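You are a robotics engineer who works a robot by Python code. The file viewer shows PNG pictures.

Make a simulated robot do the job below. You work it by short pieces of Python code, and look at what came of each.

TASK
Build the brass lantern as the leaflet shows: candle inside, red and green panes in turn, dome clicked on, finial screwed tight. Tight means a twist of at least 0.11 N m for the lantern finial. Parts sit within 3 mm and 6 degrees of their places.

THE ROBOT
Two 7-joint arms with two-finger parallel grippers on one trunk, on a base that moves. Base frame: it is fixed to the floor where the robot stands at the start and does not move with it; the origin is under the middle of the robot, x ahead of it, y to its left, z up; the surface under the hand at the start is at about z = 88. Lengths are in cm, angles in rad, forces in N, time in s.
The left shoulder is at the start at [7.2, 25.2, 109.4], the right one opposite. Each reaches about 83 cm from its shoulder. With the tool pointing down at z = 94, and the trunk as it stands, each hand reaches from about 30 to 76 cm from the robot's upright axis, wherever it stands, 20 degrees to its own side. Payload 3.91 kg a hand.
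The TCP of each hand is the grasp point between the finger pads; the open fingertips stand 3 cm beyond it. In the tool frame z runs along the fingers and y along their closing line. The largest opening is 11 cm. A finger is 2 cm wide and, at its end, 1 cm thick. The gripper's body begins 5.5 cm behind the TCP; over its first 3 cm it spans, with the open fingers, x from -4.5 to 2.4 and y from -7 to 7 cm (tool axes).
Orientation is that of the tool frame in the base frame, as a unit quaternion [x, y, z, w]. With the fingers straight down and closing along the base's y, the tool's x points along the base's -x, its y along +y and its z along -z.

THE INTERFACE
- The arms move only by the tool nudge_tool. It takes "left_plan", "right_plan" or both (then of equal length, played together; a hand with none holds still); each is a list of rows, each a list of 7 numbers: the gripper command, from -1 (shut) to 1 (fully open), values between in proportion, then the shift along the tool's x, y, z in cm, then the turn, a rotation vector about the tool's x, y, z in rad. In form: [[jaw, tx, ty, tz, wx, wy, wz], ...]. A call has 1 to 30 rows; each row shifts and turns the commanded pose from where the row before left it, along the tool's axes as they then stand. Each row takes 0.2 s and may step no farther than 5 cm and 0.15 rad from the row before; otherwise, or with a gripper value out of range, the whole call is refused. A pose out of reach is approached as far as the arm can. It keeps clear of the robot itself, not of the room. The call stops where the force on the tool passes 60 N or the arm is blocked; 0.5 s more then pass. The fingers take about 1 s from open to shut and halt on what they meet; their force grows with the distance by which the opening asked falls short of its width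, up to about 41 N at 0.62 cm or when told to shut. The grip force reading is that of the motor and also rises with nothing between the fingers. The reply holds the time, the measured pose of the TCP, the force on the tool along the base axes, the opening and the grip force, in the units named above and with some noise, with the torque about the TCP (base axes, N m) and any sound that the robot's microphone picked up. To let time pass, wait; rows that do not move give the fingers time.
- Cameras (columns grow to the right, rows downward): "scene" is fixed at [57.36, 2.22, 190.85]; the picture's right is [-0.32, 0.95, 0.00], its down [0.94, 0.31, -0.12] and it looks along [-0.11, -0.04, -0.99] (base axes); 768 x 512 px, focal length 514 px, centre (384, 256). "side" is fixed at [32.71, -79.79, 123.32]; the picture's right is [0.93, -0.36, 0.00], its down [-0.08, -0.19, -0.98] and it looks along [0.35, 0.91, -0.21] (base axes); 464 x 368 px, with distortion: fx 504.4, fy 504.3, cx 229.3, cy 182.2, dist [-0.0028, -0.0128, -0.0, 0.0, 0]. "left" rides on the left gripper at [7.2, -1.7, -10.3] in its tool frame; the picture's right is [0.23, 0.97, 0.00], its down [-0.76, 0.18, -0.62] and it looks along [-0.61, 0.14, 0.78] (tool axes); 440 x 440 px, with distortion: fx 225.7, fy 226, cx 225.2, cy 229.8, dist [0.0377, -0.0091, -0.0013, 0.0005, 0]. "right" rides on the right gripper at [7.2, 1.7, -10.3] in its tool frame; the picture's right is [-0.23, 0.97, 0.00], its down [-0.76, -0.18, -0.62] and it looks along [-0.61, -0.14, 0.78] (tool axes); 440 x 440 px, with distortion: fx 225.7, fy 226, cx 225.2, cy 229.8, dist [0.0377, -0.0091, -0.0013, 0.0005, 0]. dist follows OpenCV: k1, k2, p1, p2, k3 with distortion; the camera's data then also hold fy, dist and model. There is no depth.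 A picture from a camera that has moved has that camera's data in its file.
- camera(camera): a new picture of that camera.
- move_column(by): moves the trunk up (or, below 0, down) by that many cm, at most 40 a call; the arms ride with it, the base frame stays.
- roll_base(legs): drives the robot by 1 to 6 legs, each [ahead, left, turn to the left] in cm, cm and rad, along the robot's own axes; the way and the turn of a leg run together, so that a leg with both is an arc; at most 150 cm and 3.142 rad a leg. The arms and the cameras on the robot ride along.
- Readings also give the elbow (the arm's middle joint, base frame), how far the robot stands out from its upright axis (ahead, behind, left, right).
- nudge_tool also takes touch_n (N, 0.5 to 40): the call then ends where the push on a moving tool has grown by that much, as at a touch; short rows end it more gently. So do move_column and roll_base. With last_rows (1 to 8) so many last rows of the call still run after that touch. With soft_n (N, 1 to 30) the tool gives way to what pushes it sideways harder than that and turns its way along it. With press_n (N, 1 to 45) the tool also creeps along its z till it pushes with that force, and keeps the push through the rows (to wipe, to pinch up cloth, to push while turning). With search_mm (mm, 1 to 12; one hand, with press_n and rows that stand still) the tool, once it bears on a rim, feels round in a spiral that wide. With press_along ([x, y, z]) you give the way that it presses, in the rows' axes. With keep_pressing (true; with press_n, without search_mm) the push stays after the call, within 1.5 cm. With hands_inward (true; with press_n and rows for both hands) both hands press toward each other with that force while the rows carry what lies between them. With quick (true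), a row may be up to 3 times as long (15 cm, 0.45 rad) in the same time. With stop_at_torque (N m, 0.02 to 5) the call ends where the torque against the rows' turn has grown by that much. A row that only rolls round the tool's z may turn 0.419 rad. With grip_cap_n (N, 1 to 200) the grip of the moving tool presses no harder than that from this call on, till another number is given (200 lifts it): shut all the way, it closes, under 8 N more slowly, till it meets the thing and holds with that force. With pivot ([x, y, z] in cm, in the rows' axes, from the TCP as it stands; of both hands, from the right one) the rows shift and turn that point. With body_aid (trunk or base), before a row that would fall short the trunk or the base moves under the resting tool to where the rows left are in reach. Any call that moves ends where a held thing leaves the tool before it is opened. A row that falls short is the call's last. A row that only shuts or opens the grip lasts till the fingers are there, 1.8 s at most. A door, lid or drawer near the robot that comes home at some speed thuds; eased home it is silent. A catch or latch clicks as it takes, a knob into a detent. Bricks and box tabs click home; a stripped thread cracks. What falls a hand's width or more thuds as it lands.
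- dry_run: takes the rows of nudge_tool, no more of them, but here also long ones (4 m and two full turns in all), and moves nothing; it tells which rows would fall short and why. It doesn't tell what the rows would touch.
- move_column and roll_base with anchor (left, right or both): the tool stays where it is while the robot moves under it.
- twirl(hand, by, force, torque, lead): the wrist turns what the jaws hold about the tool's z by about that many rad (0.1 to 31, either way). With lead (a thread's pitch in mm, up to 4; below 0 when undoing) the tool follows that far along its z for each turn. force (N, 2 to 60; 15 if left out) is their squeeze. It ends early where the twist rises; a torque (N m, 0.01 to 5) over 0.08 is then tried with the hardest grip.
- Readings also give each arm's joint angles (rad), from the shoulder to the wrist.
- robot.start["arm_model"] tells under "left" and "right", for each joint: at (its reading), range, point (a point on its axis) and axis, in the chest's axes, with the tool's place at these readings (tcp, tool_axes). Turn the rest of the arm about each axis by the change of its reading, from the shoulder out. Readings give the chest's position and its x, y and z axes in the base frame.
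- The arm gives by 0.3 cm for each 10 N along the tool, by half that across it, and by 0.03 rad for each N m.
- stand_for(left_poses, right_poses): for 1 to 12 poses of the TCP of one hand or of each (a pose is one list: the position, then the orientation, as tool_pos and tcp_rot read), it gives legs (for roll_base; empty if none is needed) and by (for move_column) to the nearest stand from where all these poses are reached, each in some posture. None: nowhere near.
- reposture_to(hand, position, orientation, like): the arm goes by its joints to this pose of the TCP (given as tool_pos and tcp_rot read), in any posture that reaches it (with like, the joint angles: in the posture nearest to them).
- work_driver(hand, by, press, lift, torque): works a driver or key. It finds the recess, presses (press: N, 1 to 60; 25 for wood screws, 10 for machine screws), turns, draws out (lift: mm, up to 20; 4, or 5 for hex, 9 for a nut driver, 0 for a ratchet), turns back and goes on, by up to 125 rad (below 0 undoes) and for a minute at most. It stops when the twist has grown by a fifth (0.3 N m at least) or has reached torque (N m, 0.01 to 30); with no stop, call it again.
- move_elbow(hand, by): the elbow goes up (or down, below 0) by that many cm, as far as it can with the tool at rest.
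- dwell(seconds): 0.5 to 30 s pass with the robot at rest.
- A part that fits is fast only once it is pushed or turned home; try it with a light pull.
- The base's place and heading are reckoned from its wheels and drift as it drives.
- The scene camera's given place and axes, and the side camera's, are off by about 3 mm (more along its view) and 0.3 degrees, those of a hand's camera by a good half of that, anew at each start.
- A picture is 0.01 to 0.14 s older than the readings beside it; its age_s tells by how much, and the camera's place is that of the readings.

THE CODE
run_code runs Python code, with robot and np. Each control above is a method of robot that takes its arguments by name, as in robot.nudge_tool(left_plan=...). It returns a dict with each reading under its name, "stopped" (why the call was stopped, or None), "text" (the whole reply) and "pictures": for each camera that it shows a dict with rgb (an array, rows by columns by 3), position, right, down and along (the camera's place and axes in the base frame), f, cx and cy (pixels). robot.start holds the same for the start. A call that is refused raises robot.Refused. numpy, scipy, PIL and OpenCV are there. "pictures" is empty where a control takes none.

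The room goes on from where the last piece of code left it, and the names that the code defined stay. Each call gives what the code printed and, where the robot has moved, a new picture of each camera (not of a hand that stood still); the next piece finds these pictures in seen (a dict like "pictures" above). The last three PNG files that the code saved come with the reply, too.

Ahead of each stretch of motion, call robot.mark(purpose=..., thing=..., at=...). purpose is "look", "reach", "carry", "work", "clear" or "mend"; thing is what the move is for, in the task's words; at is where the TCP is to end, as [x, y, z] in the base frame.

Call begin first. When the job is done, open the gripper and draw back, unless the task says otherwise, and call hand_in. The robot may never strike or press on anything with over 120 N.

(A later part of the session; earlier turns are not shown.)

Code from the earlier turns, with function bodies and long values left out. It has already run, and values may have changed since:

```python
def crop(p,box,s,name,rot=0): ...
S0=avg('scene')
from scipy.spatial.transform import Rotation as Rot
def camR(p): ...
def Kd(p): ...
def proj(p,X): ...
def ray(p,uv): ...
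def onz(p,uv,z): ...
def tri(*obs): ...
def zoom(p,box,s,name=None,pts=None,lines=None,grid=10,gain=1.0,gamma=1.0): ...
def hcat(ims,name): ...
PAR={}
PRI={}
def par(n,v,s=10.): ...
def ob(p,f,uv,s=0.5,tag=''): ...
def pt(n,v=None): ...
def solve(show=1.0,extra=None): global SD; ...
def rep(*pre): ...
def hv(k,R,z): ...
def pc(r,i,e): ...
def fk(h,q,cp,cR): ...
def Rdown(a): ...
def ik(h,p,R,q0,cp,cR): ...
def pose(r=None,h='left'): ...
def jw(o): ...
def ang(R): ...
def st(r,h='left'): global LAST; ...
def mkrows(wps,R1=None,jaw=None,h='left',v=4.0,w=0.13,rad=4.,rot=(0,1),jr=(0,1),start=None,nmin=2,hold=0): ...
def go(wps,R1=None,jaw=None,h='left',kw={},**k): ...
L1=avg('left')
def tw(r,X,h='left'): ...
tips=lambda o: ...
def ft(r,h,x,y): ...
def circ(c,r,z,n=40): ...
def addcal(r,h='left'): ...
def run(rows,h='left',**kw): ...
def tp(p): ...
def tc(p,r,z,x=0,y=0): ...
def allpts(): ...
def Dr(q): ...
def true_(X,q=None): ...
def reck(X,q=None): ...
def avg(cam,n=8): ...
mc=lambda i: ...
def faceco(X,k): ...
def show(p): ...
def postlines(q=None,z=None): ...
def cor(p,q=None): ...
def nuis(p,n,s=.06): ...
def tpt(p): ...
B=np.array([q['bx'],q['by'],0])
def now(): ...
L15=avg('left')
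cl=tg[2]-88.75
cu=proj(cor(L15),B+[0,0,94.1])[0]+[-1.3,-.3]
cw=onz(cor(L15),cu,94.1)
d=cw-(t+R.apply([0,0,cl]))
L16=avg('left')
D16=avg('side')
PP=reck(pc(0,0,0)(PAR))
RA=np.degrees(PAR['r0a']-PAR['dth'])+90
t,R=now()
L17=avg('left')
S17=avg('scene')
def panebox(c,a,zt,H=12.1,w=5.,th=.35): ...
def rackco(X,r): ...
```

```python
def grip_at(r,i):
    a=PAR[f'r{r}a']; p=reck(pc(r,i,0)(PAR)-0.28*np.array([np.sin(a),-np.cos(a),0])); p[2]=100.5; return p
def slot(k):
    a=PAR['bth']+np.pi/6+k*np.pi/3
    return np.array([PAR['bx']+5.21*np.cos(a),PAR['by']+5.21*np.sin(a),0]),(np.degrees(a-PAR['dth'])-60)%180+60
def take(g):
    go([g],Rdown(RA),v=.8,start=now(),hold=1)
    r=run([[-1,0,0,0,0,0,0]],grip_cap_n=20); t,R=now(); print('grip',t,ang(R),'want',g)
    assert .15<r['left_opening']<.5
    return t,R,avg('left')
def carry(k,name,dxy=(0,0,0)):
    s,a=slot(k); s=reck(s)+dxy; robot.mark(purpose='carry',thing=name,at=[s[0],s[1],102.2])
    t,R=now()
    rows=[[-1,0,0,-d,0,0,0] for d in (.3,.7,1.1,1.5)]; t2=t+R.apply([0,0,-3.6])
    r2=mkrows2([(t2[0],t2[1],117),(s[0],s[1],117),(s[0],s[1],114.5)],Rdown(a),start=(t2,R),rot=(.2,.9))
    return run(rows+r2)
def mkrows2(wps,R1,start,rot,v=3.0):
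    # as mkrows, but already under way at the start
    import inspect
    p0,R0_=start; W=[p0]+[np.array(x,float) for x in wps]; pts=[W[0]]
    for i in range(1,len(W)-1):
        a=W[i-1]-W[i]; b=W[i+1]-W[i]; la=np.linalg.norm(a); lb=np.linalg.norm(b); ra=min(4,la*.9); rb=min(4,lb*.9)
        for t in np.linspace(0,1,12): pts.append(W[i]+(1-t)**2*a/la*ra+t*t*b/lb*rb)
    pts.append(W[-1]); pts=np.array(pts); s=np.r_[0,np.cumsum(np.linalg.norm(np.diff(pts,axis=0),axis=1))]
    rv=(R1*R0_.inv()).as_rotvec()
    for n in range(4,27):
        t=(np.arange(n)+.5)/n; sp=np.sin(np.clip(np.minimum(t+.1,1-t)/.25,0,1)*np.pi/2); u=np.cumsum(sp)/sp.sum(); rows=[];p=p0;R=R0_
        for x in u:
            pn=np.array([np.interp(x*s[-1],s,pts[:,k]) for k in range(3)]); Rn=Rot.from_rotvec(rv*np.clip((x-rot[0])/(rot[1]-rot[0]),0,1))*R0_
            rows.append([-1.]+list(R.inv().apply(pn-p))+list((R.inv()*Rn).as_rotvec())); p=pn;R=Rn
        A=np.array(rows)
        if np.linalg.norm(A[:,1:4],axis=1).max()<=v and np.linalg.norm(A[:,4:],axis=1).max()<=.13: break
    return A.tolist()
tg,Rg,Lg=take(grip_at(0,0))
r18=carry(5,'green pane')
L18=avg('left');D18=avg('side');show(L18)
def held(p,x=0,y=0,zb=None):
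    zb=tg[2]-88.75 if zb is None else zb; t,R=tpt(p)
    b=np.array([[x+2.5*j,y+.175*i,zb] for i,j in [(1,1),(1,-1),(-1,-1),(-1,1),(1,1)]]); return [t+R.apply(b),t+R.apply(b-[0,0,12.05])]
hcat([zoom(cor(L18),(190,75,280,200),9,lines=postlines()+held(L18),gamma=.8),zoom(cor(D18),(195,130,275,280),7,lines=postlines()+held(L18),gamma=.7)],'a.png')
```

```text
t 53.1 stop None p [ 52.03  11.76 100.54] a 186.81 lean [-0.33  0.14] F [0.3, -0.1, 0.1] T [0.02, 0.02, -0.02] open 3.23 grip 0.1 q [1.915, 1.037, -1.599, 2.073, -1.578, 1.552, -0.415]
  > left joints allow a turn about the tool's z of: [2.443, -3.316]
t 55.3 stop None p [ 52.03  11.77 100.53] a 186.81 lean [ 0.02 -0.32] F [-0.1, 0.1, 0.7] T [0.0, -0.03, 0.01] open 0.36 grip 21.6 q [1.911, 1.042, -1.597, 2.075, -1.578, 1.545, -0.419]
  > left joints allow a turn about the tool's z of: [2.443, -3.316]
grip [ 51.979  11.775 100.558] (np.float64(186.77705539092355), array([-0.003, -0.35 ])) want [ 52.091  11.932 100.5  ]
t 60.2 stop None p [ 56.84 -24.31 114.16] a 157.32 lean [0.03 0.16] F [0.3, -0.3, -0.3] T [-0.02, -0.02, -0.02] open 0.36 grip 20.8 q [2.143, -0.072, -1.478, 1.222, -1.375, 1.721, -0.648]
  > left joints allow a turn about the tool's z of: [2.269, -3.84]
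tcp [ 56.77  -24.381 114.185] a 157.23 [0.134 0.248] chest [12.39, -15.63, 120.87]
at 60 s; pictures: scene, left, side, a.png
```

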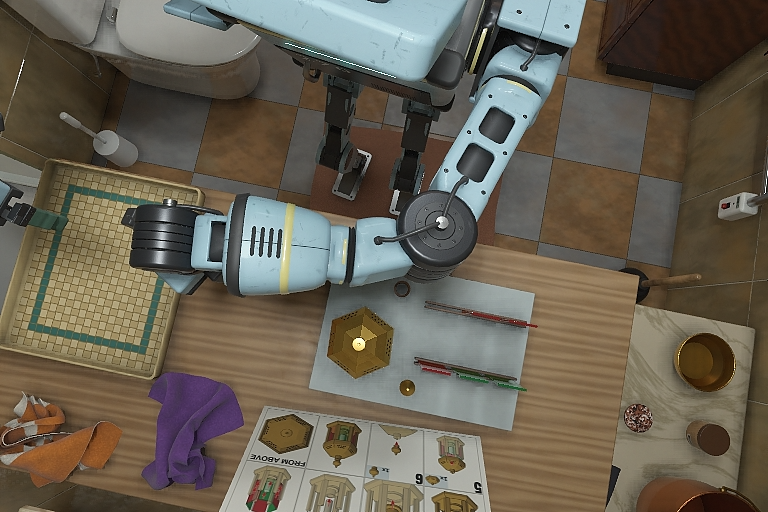

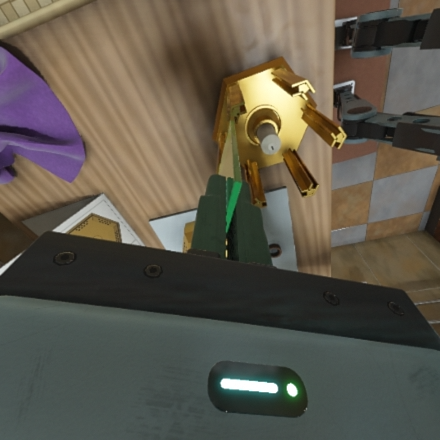

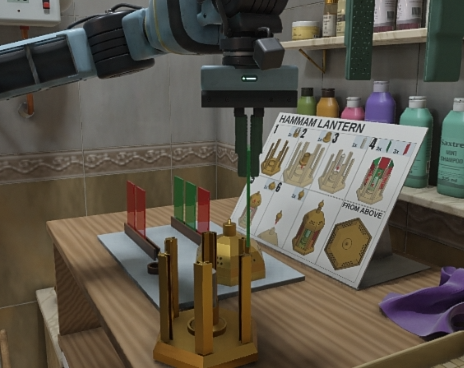

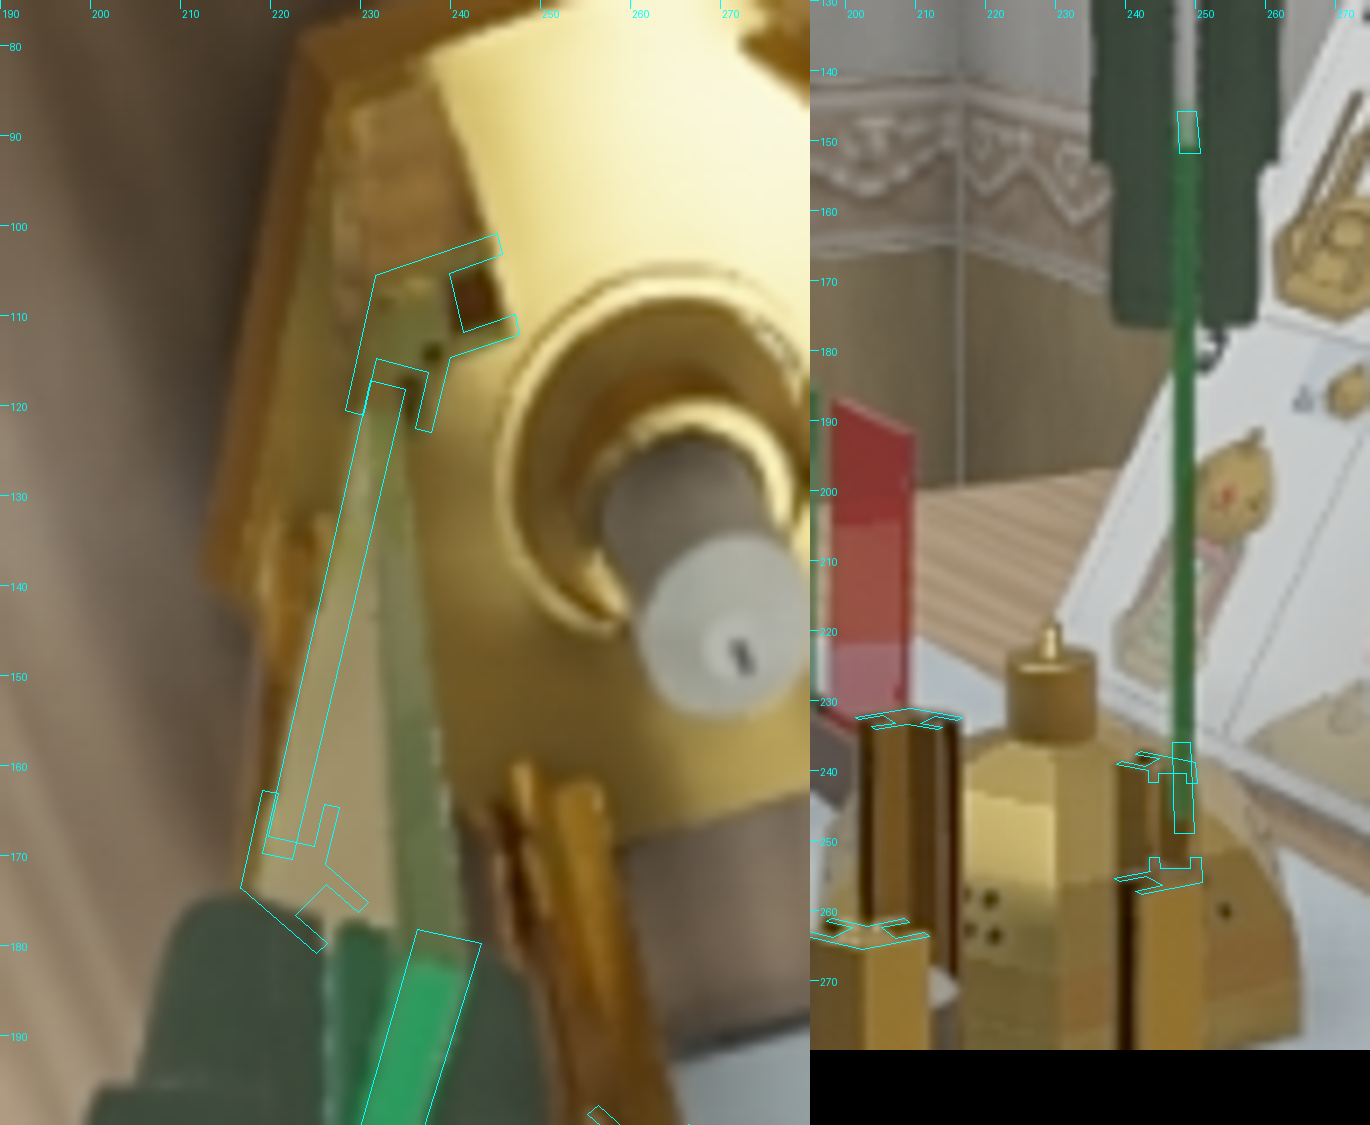

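```python
from scipy.ndimage import map_coordinates,gaussian_filter
from scipy.optimize import minimize
def segs(L,step=.12):
    A=[];T=[]
    for l in L:
        l=np.array(l)
        for a,b in zip(l[:-1],l[1:]):
            d=np.linalg.norm(b-a); n=max(1,int(d/step))
            for s in (np.arange(n)+.5)/n: A.append(a+(b-a)*s);T.append((b-a)/d)
    return np.array(A),np.array(T)
def grads(p,s=.7):
    im=np.sqrt(p['rgb']); return [[gaussian_filter(im[...,c],s,order=o) for c in range(3)] for o in ((0,1),(1,0))]
def edgefit(p,L,dirs,rng,mask=None,n=9,step=.12,sig=None):
    c=cor(p); A,T=segs(L,step); uv=proj(c,A); ok=(uv>3).all(1)&(uv[:,0]<p['rgb'].shape[1]-3)&(uv[:,1]<p['rgb'].shape[0]-3)
    if mask: ok&=mask(uv)
    A=A[ok];T=T[ok]; d=proj(c,A+T*.02)-proj(c,A); d/=np.linalg.norm(d,axis=1)[:,None]; N=np.c_[-d[:,1],d[:,0]]; gx,gy=grads(p); dirs=np.array(dirs,float)
    def sc(x):
        u=proj(c,A+np.array(x)@dirs)-.5; co=[u[:,1],u[:,0]]
        return -np.mean(np.sqrt(sum((map_coordinates(gx[k],co,order=1)*N[:,0]+map_coordinates(gy[k],co,order=1)*N[:,1])**2 for k in range(3))))
    import itertools
    G=list(itertools.product(*[np.linspace(-r,r,n) if r else [0] for r in rng])); x0=min(G,key=sc)
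    r=minimize(sc,x0,method='Nelder-Mead',options=dict(initial_simplex=np.array([x0]+[np.array(x0)+.03*e for e in np.eye(len(x0))]),xatol=.002,fatol=1e-5))
    return r.x,-r.fun,np.median([-sc(g) for g in G[::5]])
free=lambda uv:~(((uv[:,1]>165)&(uv[:,0]>185)&(uv[:,0]<275))|(uv[:,1]>225+uv[:,0]*.14))
def fitposts(p,n):
    if 'id' not in p: p['id']=n
    for i in 'xyz': PAR[f'n{n}{i}']=0.;PRI[f'n{n}{i}']=(0,.06)
    x,s,m=edgefit(p,postlines(),np.eye(3),(.3,.3,0),free); print('posts',x,round(s,3),round(m,3))
    for i,v in zip('xyz',x): PAR[f'n{n}{i}']=-v
    return x
def fitpane(p):
    t,R=tpt(p); M=R.as_matrix()
    x,s,m=edgefit(p,held(p)[1:],[M[:,0],M[:,1]],(.4,.08),lambda uv:uv[:,1]<205,n=17,step=.04); print('pane top in hand',x,round(s,3),round(m,3)); return x
fitposts(L18,'L18'); px=fitpane(L18); print('reading-cam',pose()[0]-tp(L18)[0])
tilt=Rg.inv().apply([0,0,-1])[0]*12; print(tilt)
hcat([zoom(cor(L18),(215,60,355,210),6,lines=postlines()+held(L18,*px),gamma=.8),zoom(cor(L18),(218,98,252,140),18,gamma=.8,gain=1.5,pts=held(L18,px[0]+tilt,px[1])[0][[0,3]])],'a.png')
```

```text
posts [ 0.068  0.04  -0.039] 2.823 1.108
pane top in hand [-1.787  0.013] 2.12 0.991
reading-cam [ 0.07   0.071 -0.025]
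-0.0726401849694677
at 60 s; pictures: a.png
```

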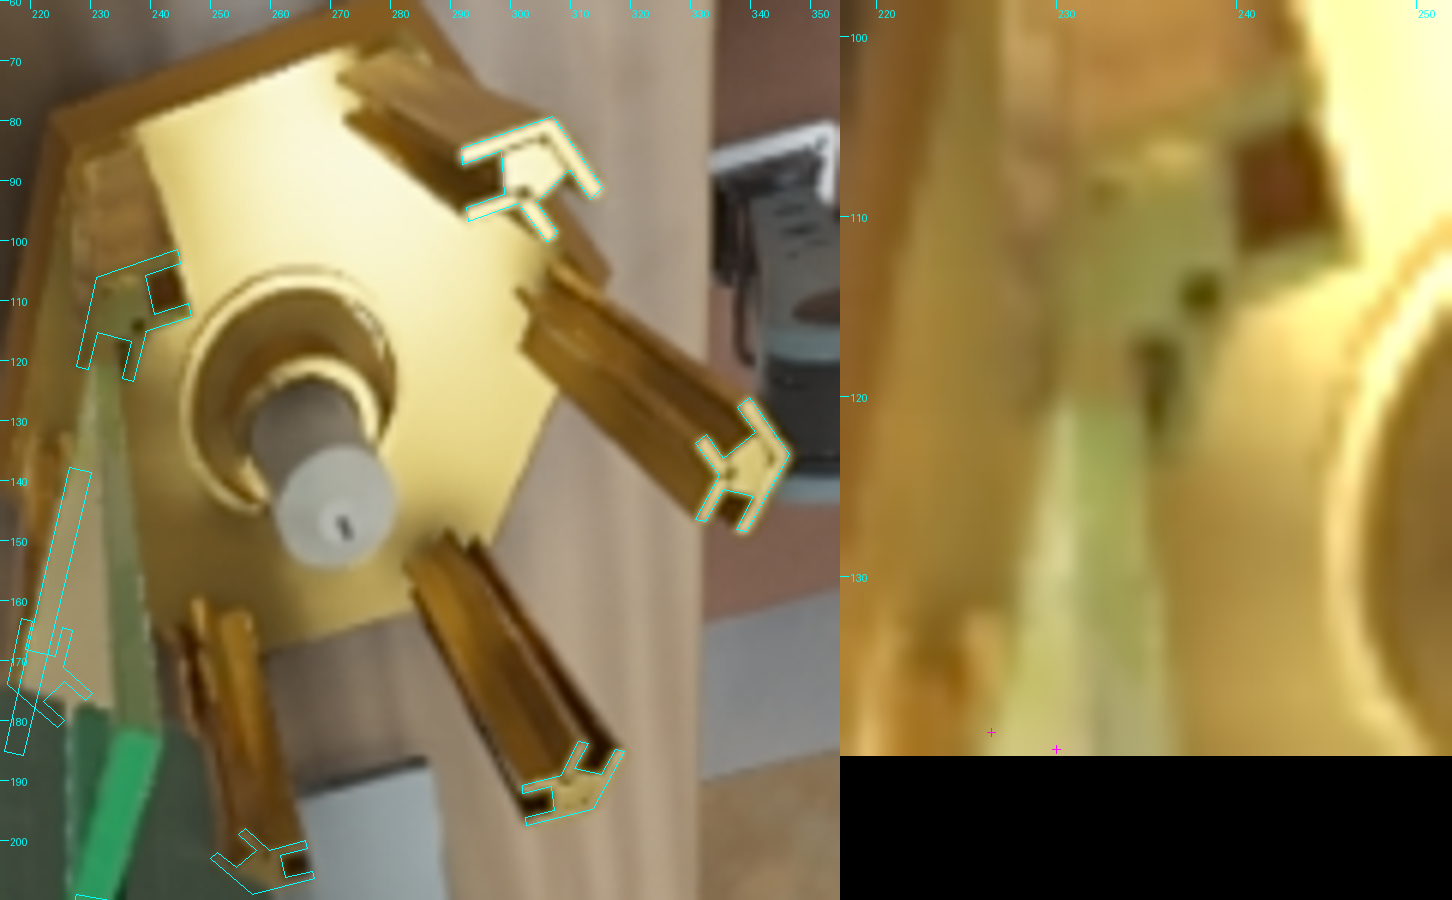

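```python
def intool(p,uv,z):
    t,R=tpt(p); c=cor(p); o=R.inv().apply(c['position']-t); v=R.inv().apply(ray(c,uv)); return o+v*(z-o[2])/v[2]
zb=tg[2]-88.75
b=intool(L18,(232.2,120.2),zb); tt=intool(L18,(238.2,182.3),zb-12.05); print(b,tt)
def slotco(p,k,X):
    t,R=tpt(p); s,a=slot(k); return Rdown(a).inv().apply(t+R.apply(X)-s)*[1,1,-1]
print('bottom centre',slotco(L18,5,b-[2.48,0,0]),'top centre',slotco(L18,5,tt-[2.48,0,0]))
print('pred from grip',Rg.inv().apply(grip_at(0,0)-tg))
hcat([zoom(cor(Lg),(215,165,260,215),14,gamma=.8),zoom(cor(L18),(215,165,260,215),14,gamma=.8,lines=held(L18,tt[0]-2.48,tt[1]))],'a.png')
```

```text
[ 2.294 -0.029 11.808] [ 2.316 -0.036 -0.242]
bottom centre [ -0.126  -0.144 102.417] top centre [ -0.045  -0.145 114.467]
pred from grip [-0.143 -0.13   0.057]
at 60 s; pictures: a.png
```

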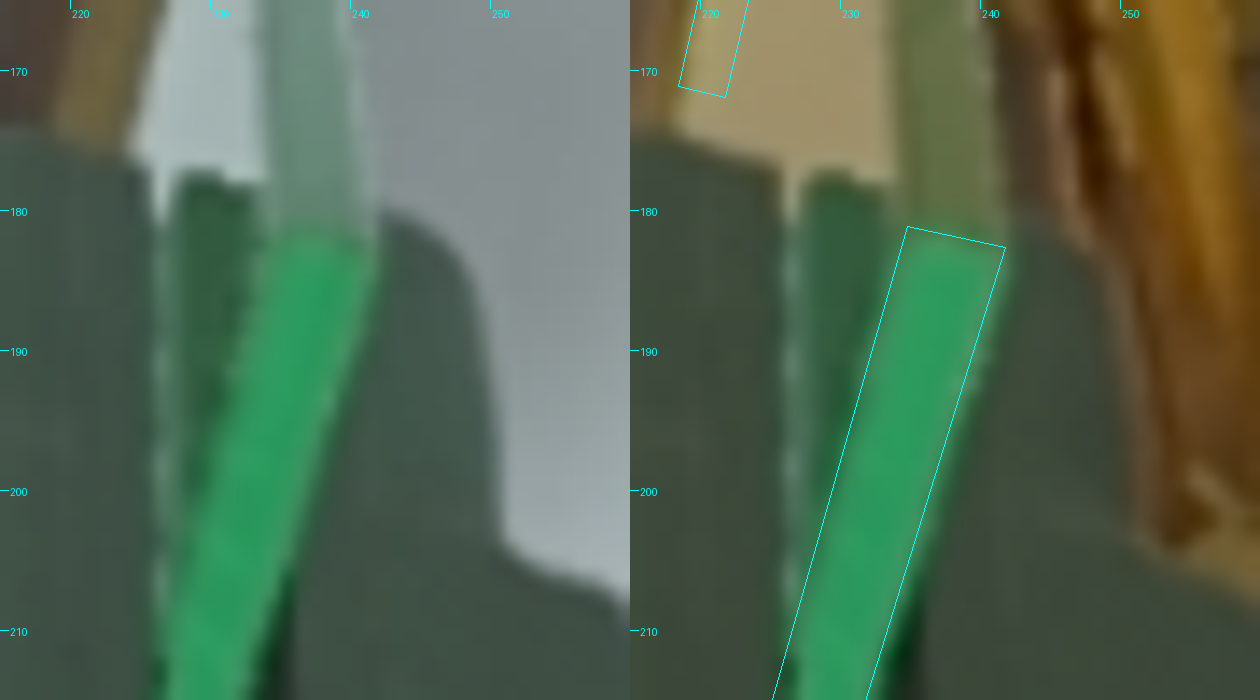

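```python
NP=[100]
def check(k,PB,PT=None,img=True):
    p=avg('left'); NP[0]+=1; n=f'P{NP[0]}'; fitposts(p,n); e=slotco(p,k,PB); print('bottom err',e,'top err',slotco(p,k,PT) if PT is not None else '', 'yaw err %.2f'%(ang(tp(p)[1])[0]-slot(k)[1]))
    if img:
        d=avg('side'); u=proj(cor(d),slot(k)[0]+[0,0,102])[0].astype(int)
        hcat([zoom(cor(p),(205,90,260,195),10,gamma=.8,gain=1.3,lines=postlines()+held(p,PB[0],PB[1])),zoom(cor(p),(218,100,250,190),12,gamma=.8,gain=1.3),zoom(cor(d),(u[0]-30,u[1]-70,u[0]+30,u[1]+45),9,gamma=.7)],'a.png')
    return p,e
PB=b-[2.48,0,0];PT=tt-[2.48,0,0]
run([[-1,.06,.0725,.1,0,0,0]]*2+[[-1,0,0,.1,0,0,0]])
p,e=check(5,PB,PT)
```

```text
t 61.2 stop None p [ 56.49 -24.35 114.02] a 157.32 lean [0.03 0.16] F [-0.8, 0.7, -0.2] T [0.02, 0.02, 0.0] open 0.36 grip 21.9 q [2.14, -0.068, -1.48, 1.236, -1.377, 1.717, -0.639]
  > left joints allow a turn about the tool's z of: [2.269, -3.84]
posts [0.046 0.044 0.118] 2.731 1.194
bottom err [ -0.108   0.073 102.148] top err [ -0.043   0.06  114.198] yaw err -0.14
at 61 s; pictures: scene, side, a.png
```

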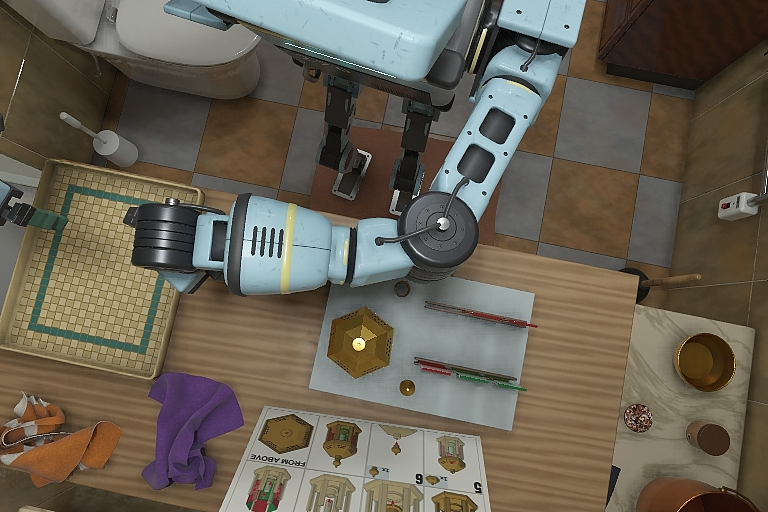

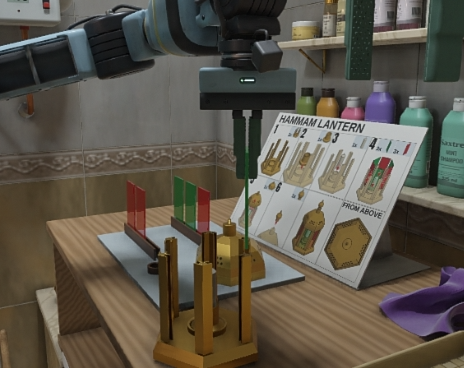

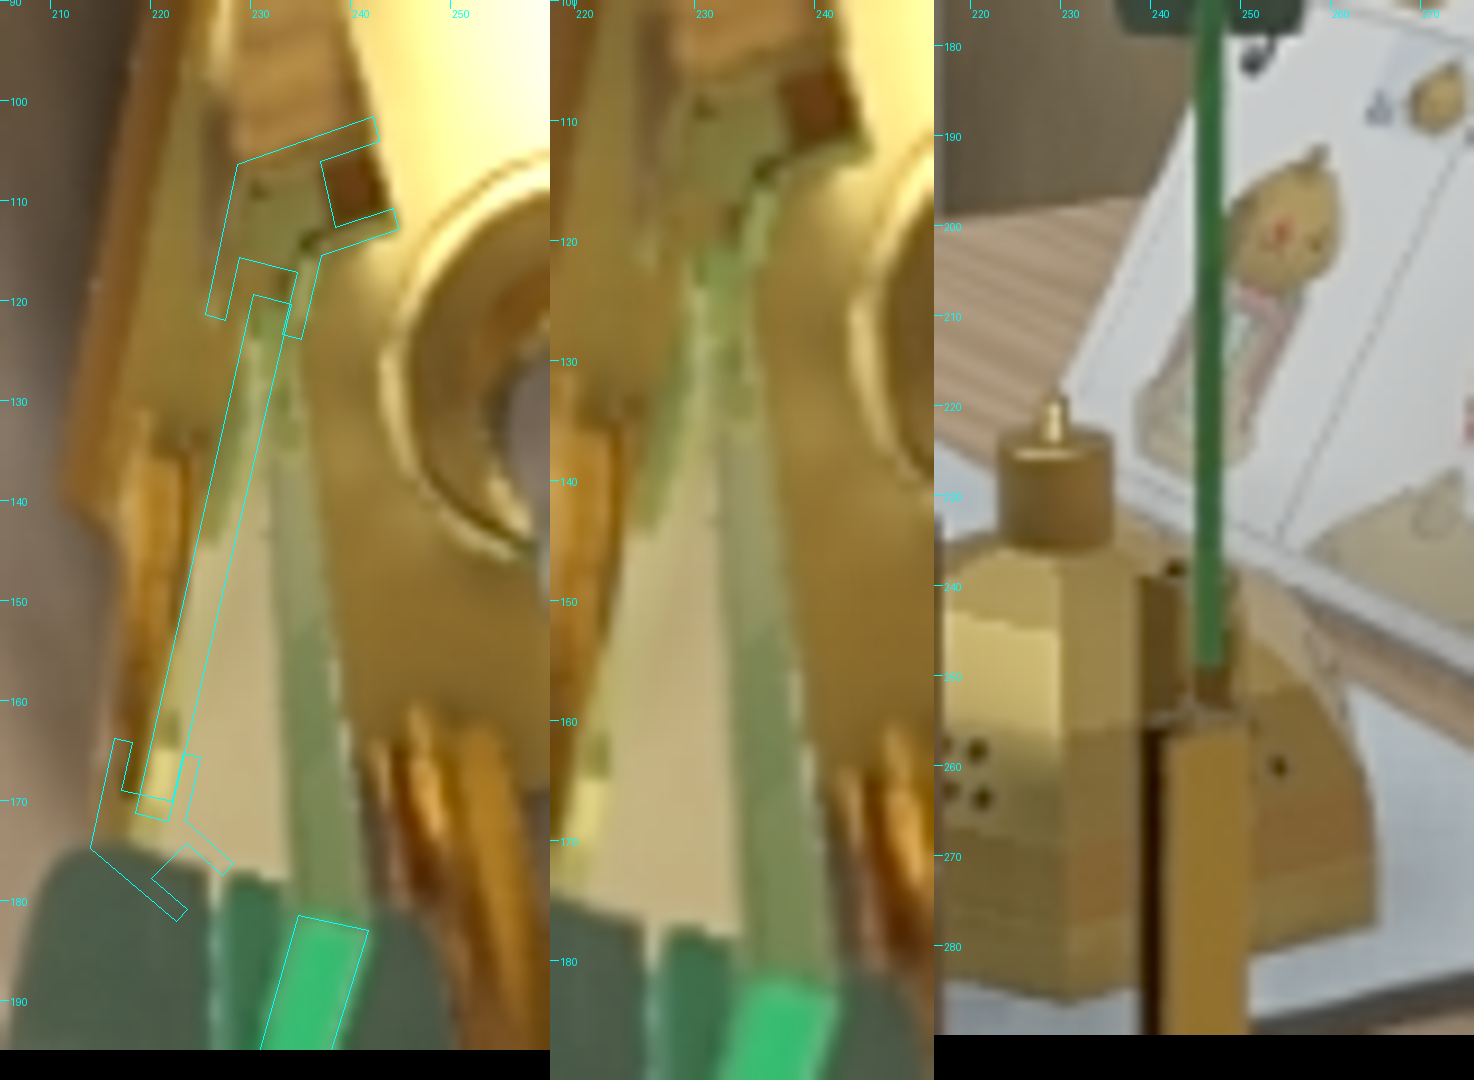

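```python
r19=run([[-1,.11,-.04,.03,0,0,0],[-1,0,0,.08,0,0,0]]+[[-1,0,0,.15,0,0,0]]*5+[[-1,0,0,.3,0,0,0]]*4,touch_n=3)
p,e=check(5,PB,PT)
```

```text
t 63.9 stop None p [ 56.61 -24.43 111.89] a 157.32 lean [0.03 0.16] F [-0.7, 0.2, -0.6] T [0.03, -0.02, 0.0] open 0.36 grip 21.7 q [2.107, -0.065, -1.503, 1.258, -1.4, 1.686, -0.627]
  > left joints allow a turn about the tool's z of: [2.269, -3.665]
posts [ 0.041  0.025 -0.01 ] 2.762 1.125
bottom err [  0.041   0.012 100.039] top err [  0.117  -0.013 112.089] yaw err -0.23
at 64 s; pictures: scene, left, side, a.png
```

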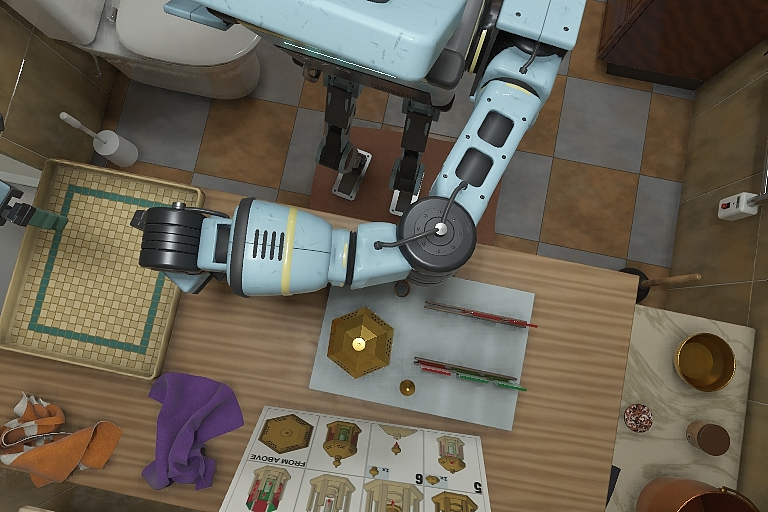

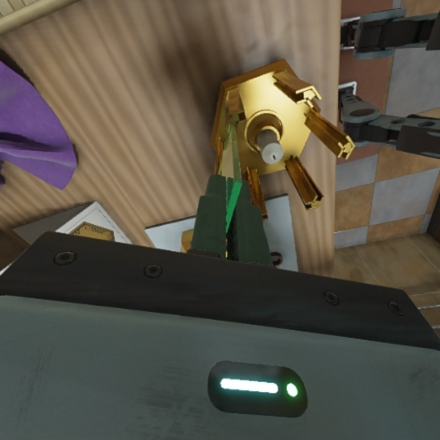

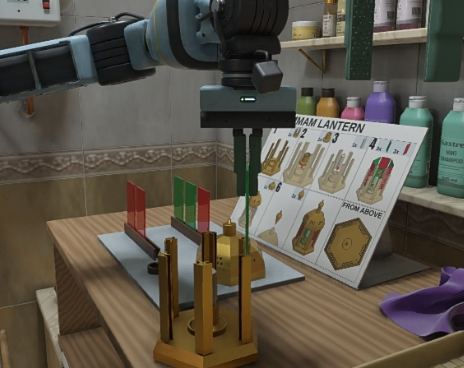

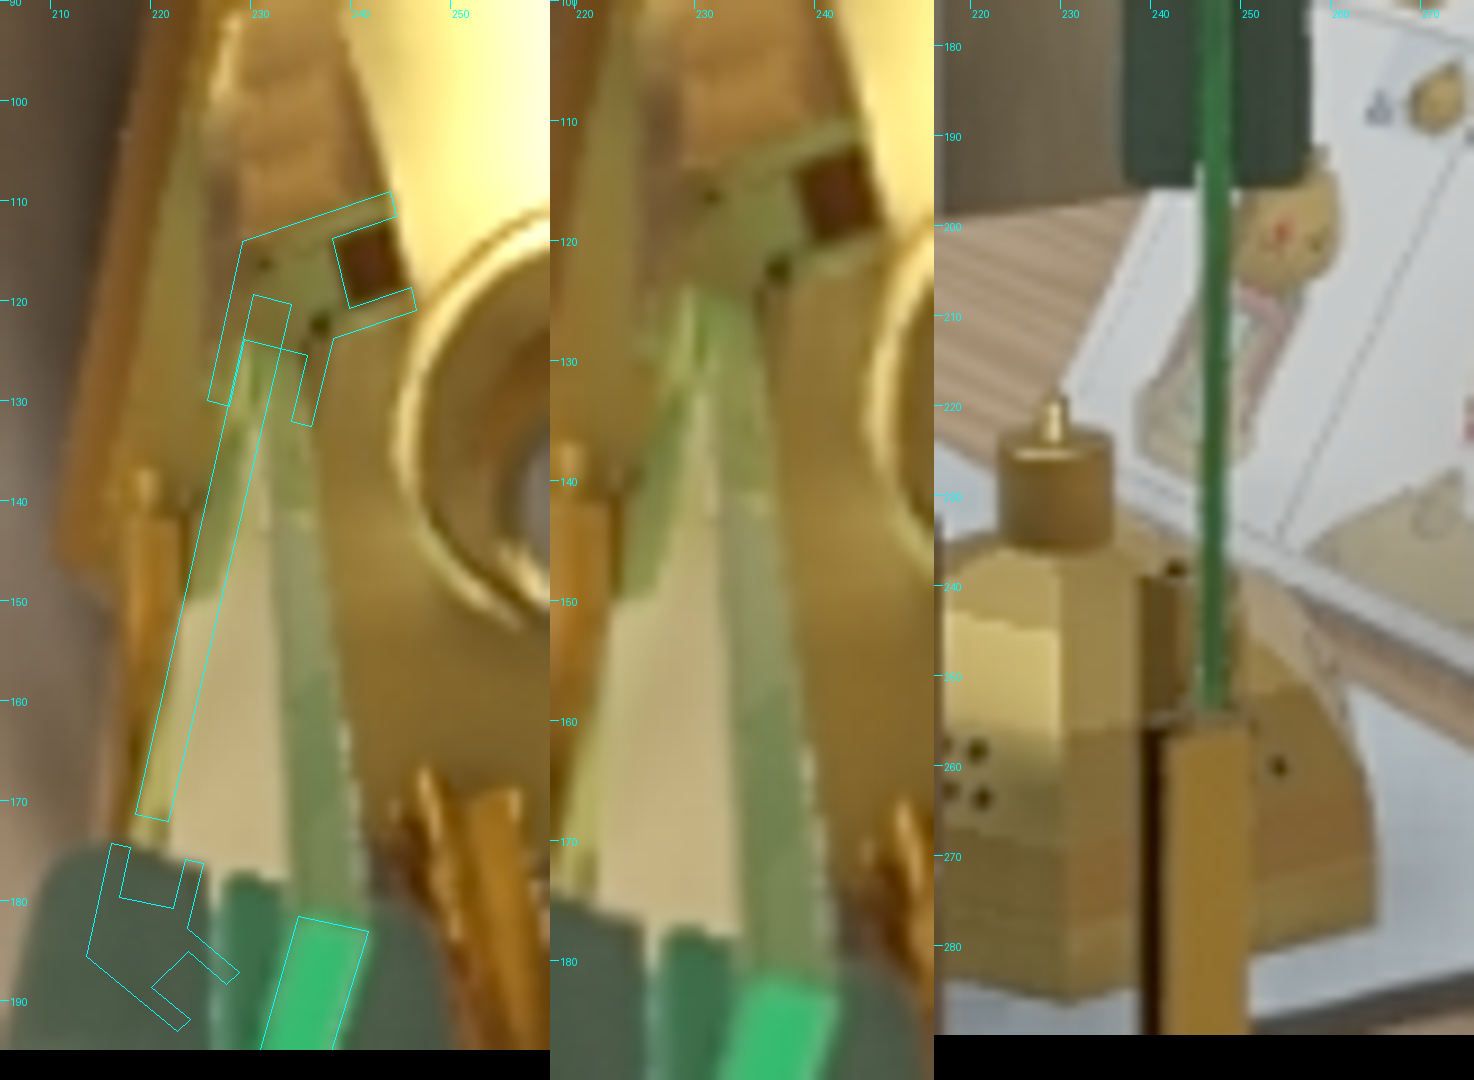

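```python
def slide(k,p,PT):
    t,R=now(); et=slotco(p,k,PT); d=Rdown(slot(k)[1]).apply([-et[0],-et[1],0]); zb=tg[2]-88.75
    d[2]=90.4+zb-.35-t[2]; n=int(np.ceil((-d[2]-1.0)/.5)); st_=np.r_[np.full(n,(-d[2]-1.0)/n),.25,.15,.15,.15,.15,.15]; v=R.inv().apply(d/-d[2])
    r=run([[-1]+list(v*s)+[0,0,0] for s in st_],touch_n=5); z=now()[0][2]-zb; print('pane bottom z',z); return z
z=slide(5,p,PT)
p,e=check(5,PB,PT,img=False); d=avg('side')
hcat([zoom(cor(p),(150,60,440,280),3.5,lines=postlines(),gamma=.8),zoom(cor(d),(150,190,280,368),4.5,gamma=.7,pts=allpts()[:12])],'a.png')
```

```text
t 69.3 stop None p [ 56.68 -24.29 102.1 ] a 157.41 lean [0.13 0.22] F [1.5, 1.0, 1.9] T [-0.07, -0.03, 0.01] open 0.36 grip 22.0 q [1.972, -0.047, -1.625, 1.325, -1.499, 1.532, -0.599]
  > left joints allow a turn about the tool's z of: [2.269, -3.665]
pane bottom z 90.27485232568854
posts [0.008 0.025 0.038] 2.98 0.953
bottom err [-0.033 -0.045 90.221] top err [  0.019  -0.027 102.27 ] yaw err -0.14
at 69 s; pictures: scene, left, side, a.png
```

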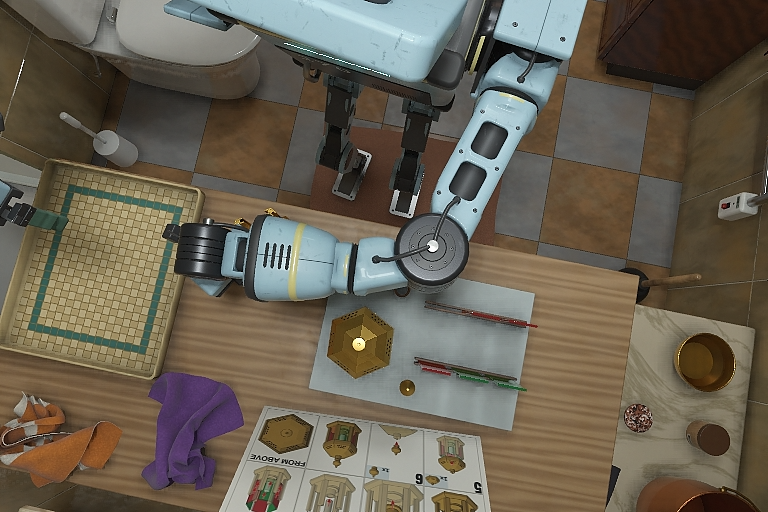

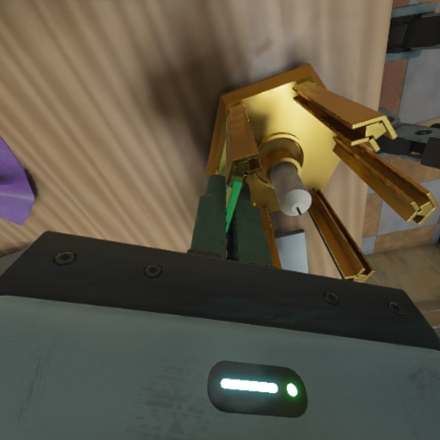

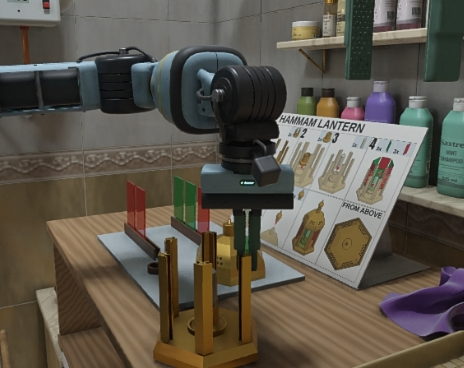

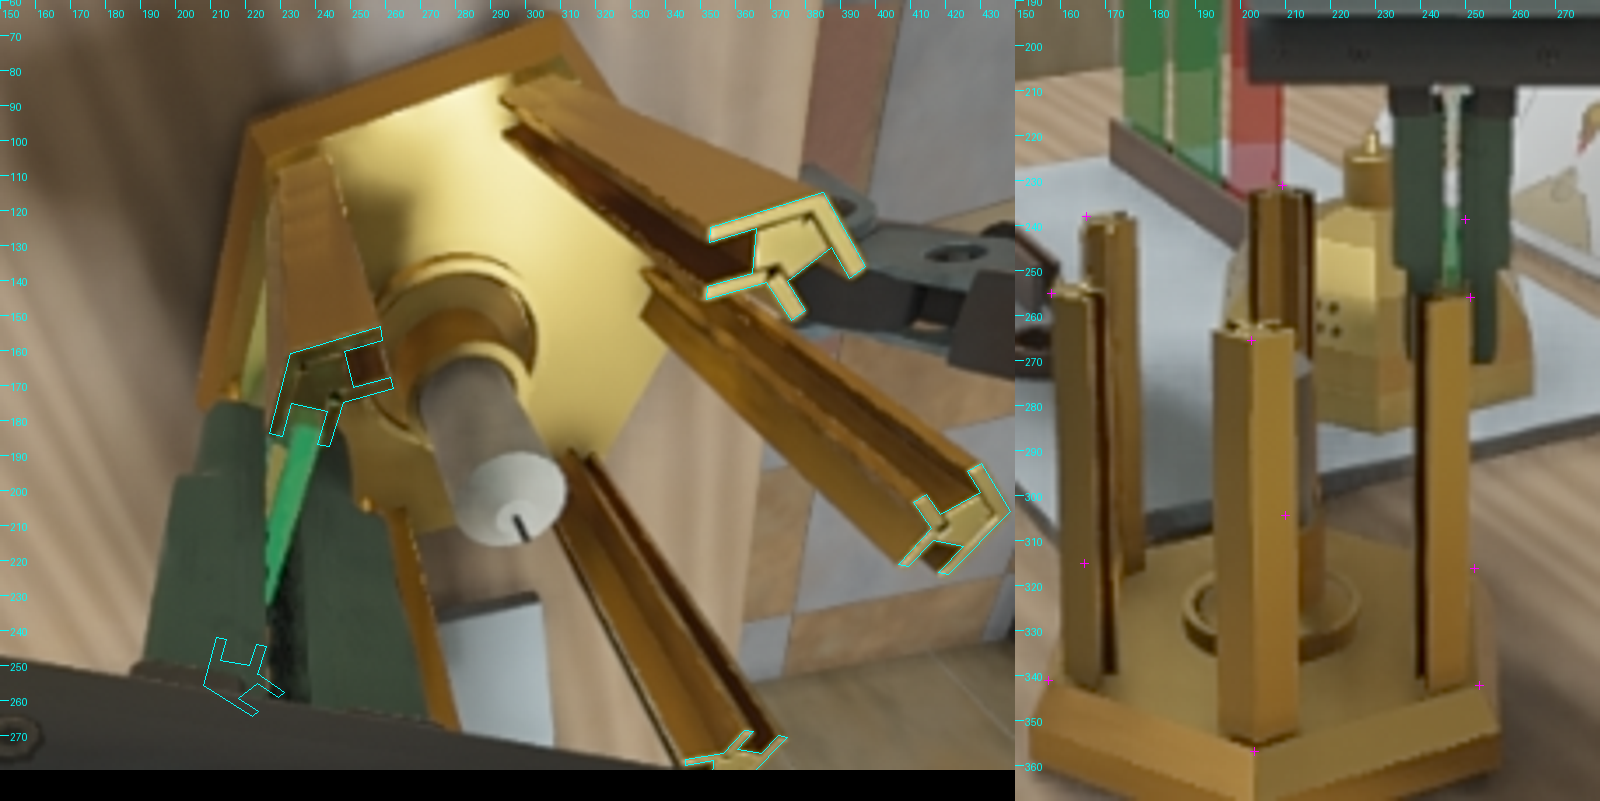

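```python
def fitpane(p):
    t,R=tpt(p); c=cor(p); zt=tg[2]-88.75-12.05; xs=np.arange(1.9,3.1,.01); ys=np.linspace(-.11,.04,5)
    prof=np.mean([[map_coordinates(p['rgb'][...,ch],(proj(c,t+R.apply(np.c_[xs,np.full_like(xs,y),np.full_like(xs,zt)]))-.5).T[::-1],order=3) for ch in range(3)] for y in ys],0)
    g=np.linalg.norm(np.gradient(gaussian_filter(prof,(0,3)),axis=1),axis=0); return xs[np.argmax(g)]-2.48
print('test',fitpane(L18),PT)
def nextpane(prev,r,i,k,name):
    global tg,Rg,Lg,PB,PT
    t,R=now(); robot.mark(purpose='clear',thing=prev,at=[t[0],t[1],109])
    run([[jw(2.6),0,0,0,0,0,0]])
    g=grip_at(r,i); robot.mark(purpose='reach',thing=name,at=list(g)); t,R=now()
    go([(t[0],t[1],111),(g[0],g[1]-.5,109.5),(g[0]+.1,g[1],105.3)],Rdown(RA),jw(3.2),v=3.0,rad=3.5,rot=(.15,.9),jr=(.3,.4),start=(t,R))
    s=avg('scene'); d=avg('side')
    hcat([zoom(cor(s),(220,200,320,300),8,pts=allpts()[:12]),zoom(cor(d),(145,215,270,368),6,pts=allpts()[:12],gamma=.7)],'b.png')
    tg,Rg,Lg=take(g); x=fitpane(Lg); tilt=Rg.inv().apply([0,0,-1])[0]*12; print('in hand',x,'pred',Rg.inv().apply(g-tg)[0],'tilt',tilt)
    if abs(x-Rg.inv().apply(g-tg)[0])>.2: x=Rg.inv().apply(g-tg)[0]
    zb=tg[2]-88.75; PT=np.array([x,-.035,zb-12.05]); PB=np.array([x+.6*tilt,-.03,zb])
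    carry(k,name,-Rdown(slot(k)[1]).apply([PB[0],PB[1],0]))
    p,e=check(k,PB,PT); print('in hand now',fitpane(p)); return p,e
p,e=nextpane('green pane',1,0,4,'red pane')
```

```text
test -0.1499999999999999 [-0.164 -0.036 -0.242]
t 69.8 stop None p [ 56.66 -24.48 101.92] a 157.41 lean [0.19 0.13] F [0.7, -0.8, -0.3] T [0.0, 0.01, 0.0] open 2.54 grip 0.1 q [1.972, -0.045, -1.627, 1.326, -1.499, 1.531, -0.597]
  > left joints allow a turn about the tool's z of: [2.269, -3.665]
t 74.2 stop None p [ 63.03  13.17 105.33] a 186.65 lean [ 0. -0.] F [-0.5, 0.4, -0.8] T [0.01, -0.02, -0.01] open 3.25 grip 0.1 q [2.019, 0.834, -1.602, 1.599, -1.494, 1.621, -0.691]
  > left joints allow a turn about the tool's z of: [2.269, -3.665]
t 76.1 stop None p [ 63.02  13.22 100.46] a 186.65 lean [-0.16 -0.01] F [-0.3, -0.4, -1.4] T [-0.01, -0.03, 0.0] open 3.25 grip 0.1 q [1.936, 0.841, -1.625, 1.607, -1.553, 1.538, -0.689]
  > left joints allow a turn about the tool's z of: [2.269, -3.665]
t 78.1 stop None p [ 63.01  13.23 100.46] a 186.65 lean [ 0. -0.] F [0.0, -0.5, -0.9] T [0.0, -0.01, 0.04] open 0.33 grip 20.9 q [1.936, 0.841, -1.625, 1.607, -1.553, 1.536, -0.689]
  > left joints allow a turn about the tool's z of: [2.269, -3.665]
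grip [ 62.987  13.29  100.501] (np.float64(186.65520035223648), array([-0.092,  0.048])) want [ 62.99   13.205 100.5  ]
in hand 0.010000000000000231 pred 0.08490872029839468 tilt 0.01231844701207193
t 83.5 stop None p [ 52.48 -27.51 114.43] a 97.45 lean [-0.12  0.11] F [0.6, 0.0, -0.4] T [0.0, 0.01, -0.03] open 0.35 grip 21.8 q [2.133, -0.136, -1.433, 1.283, -1.382, 1.735, -1.562]
  > left joints allow a turn about the tool's z of: [1.396, -4.712]
posts [ 0.135 -0.032  0.055] 2.857 1.273
bottom err [  0.127  -0.112 102.625] top err [  0.084  -0.129 114.675] yaw err -0.12
in hand now 0.04000000000000048
at 84 s; pictures: scene, left, side, b.png, a.png
```

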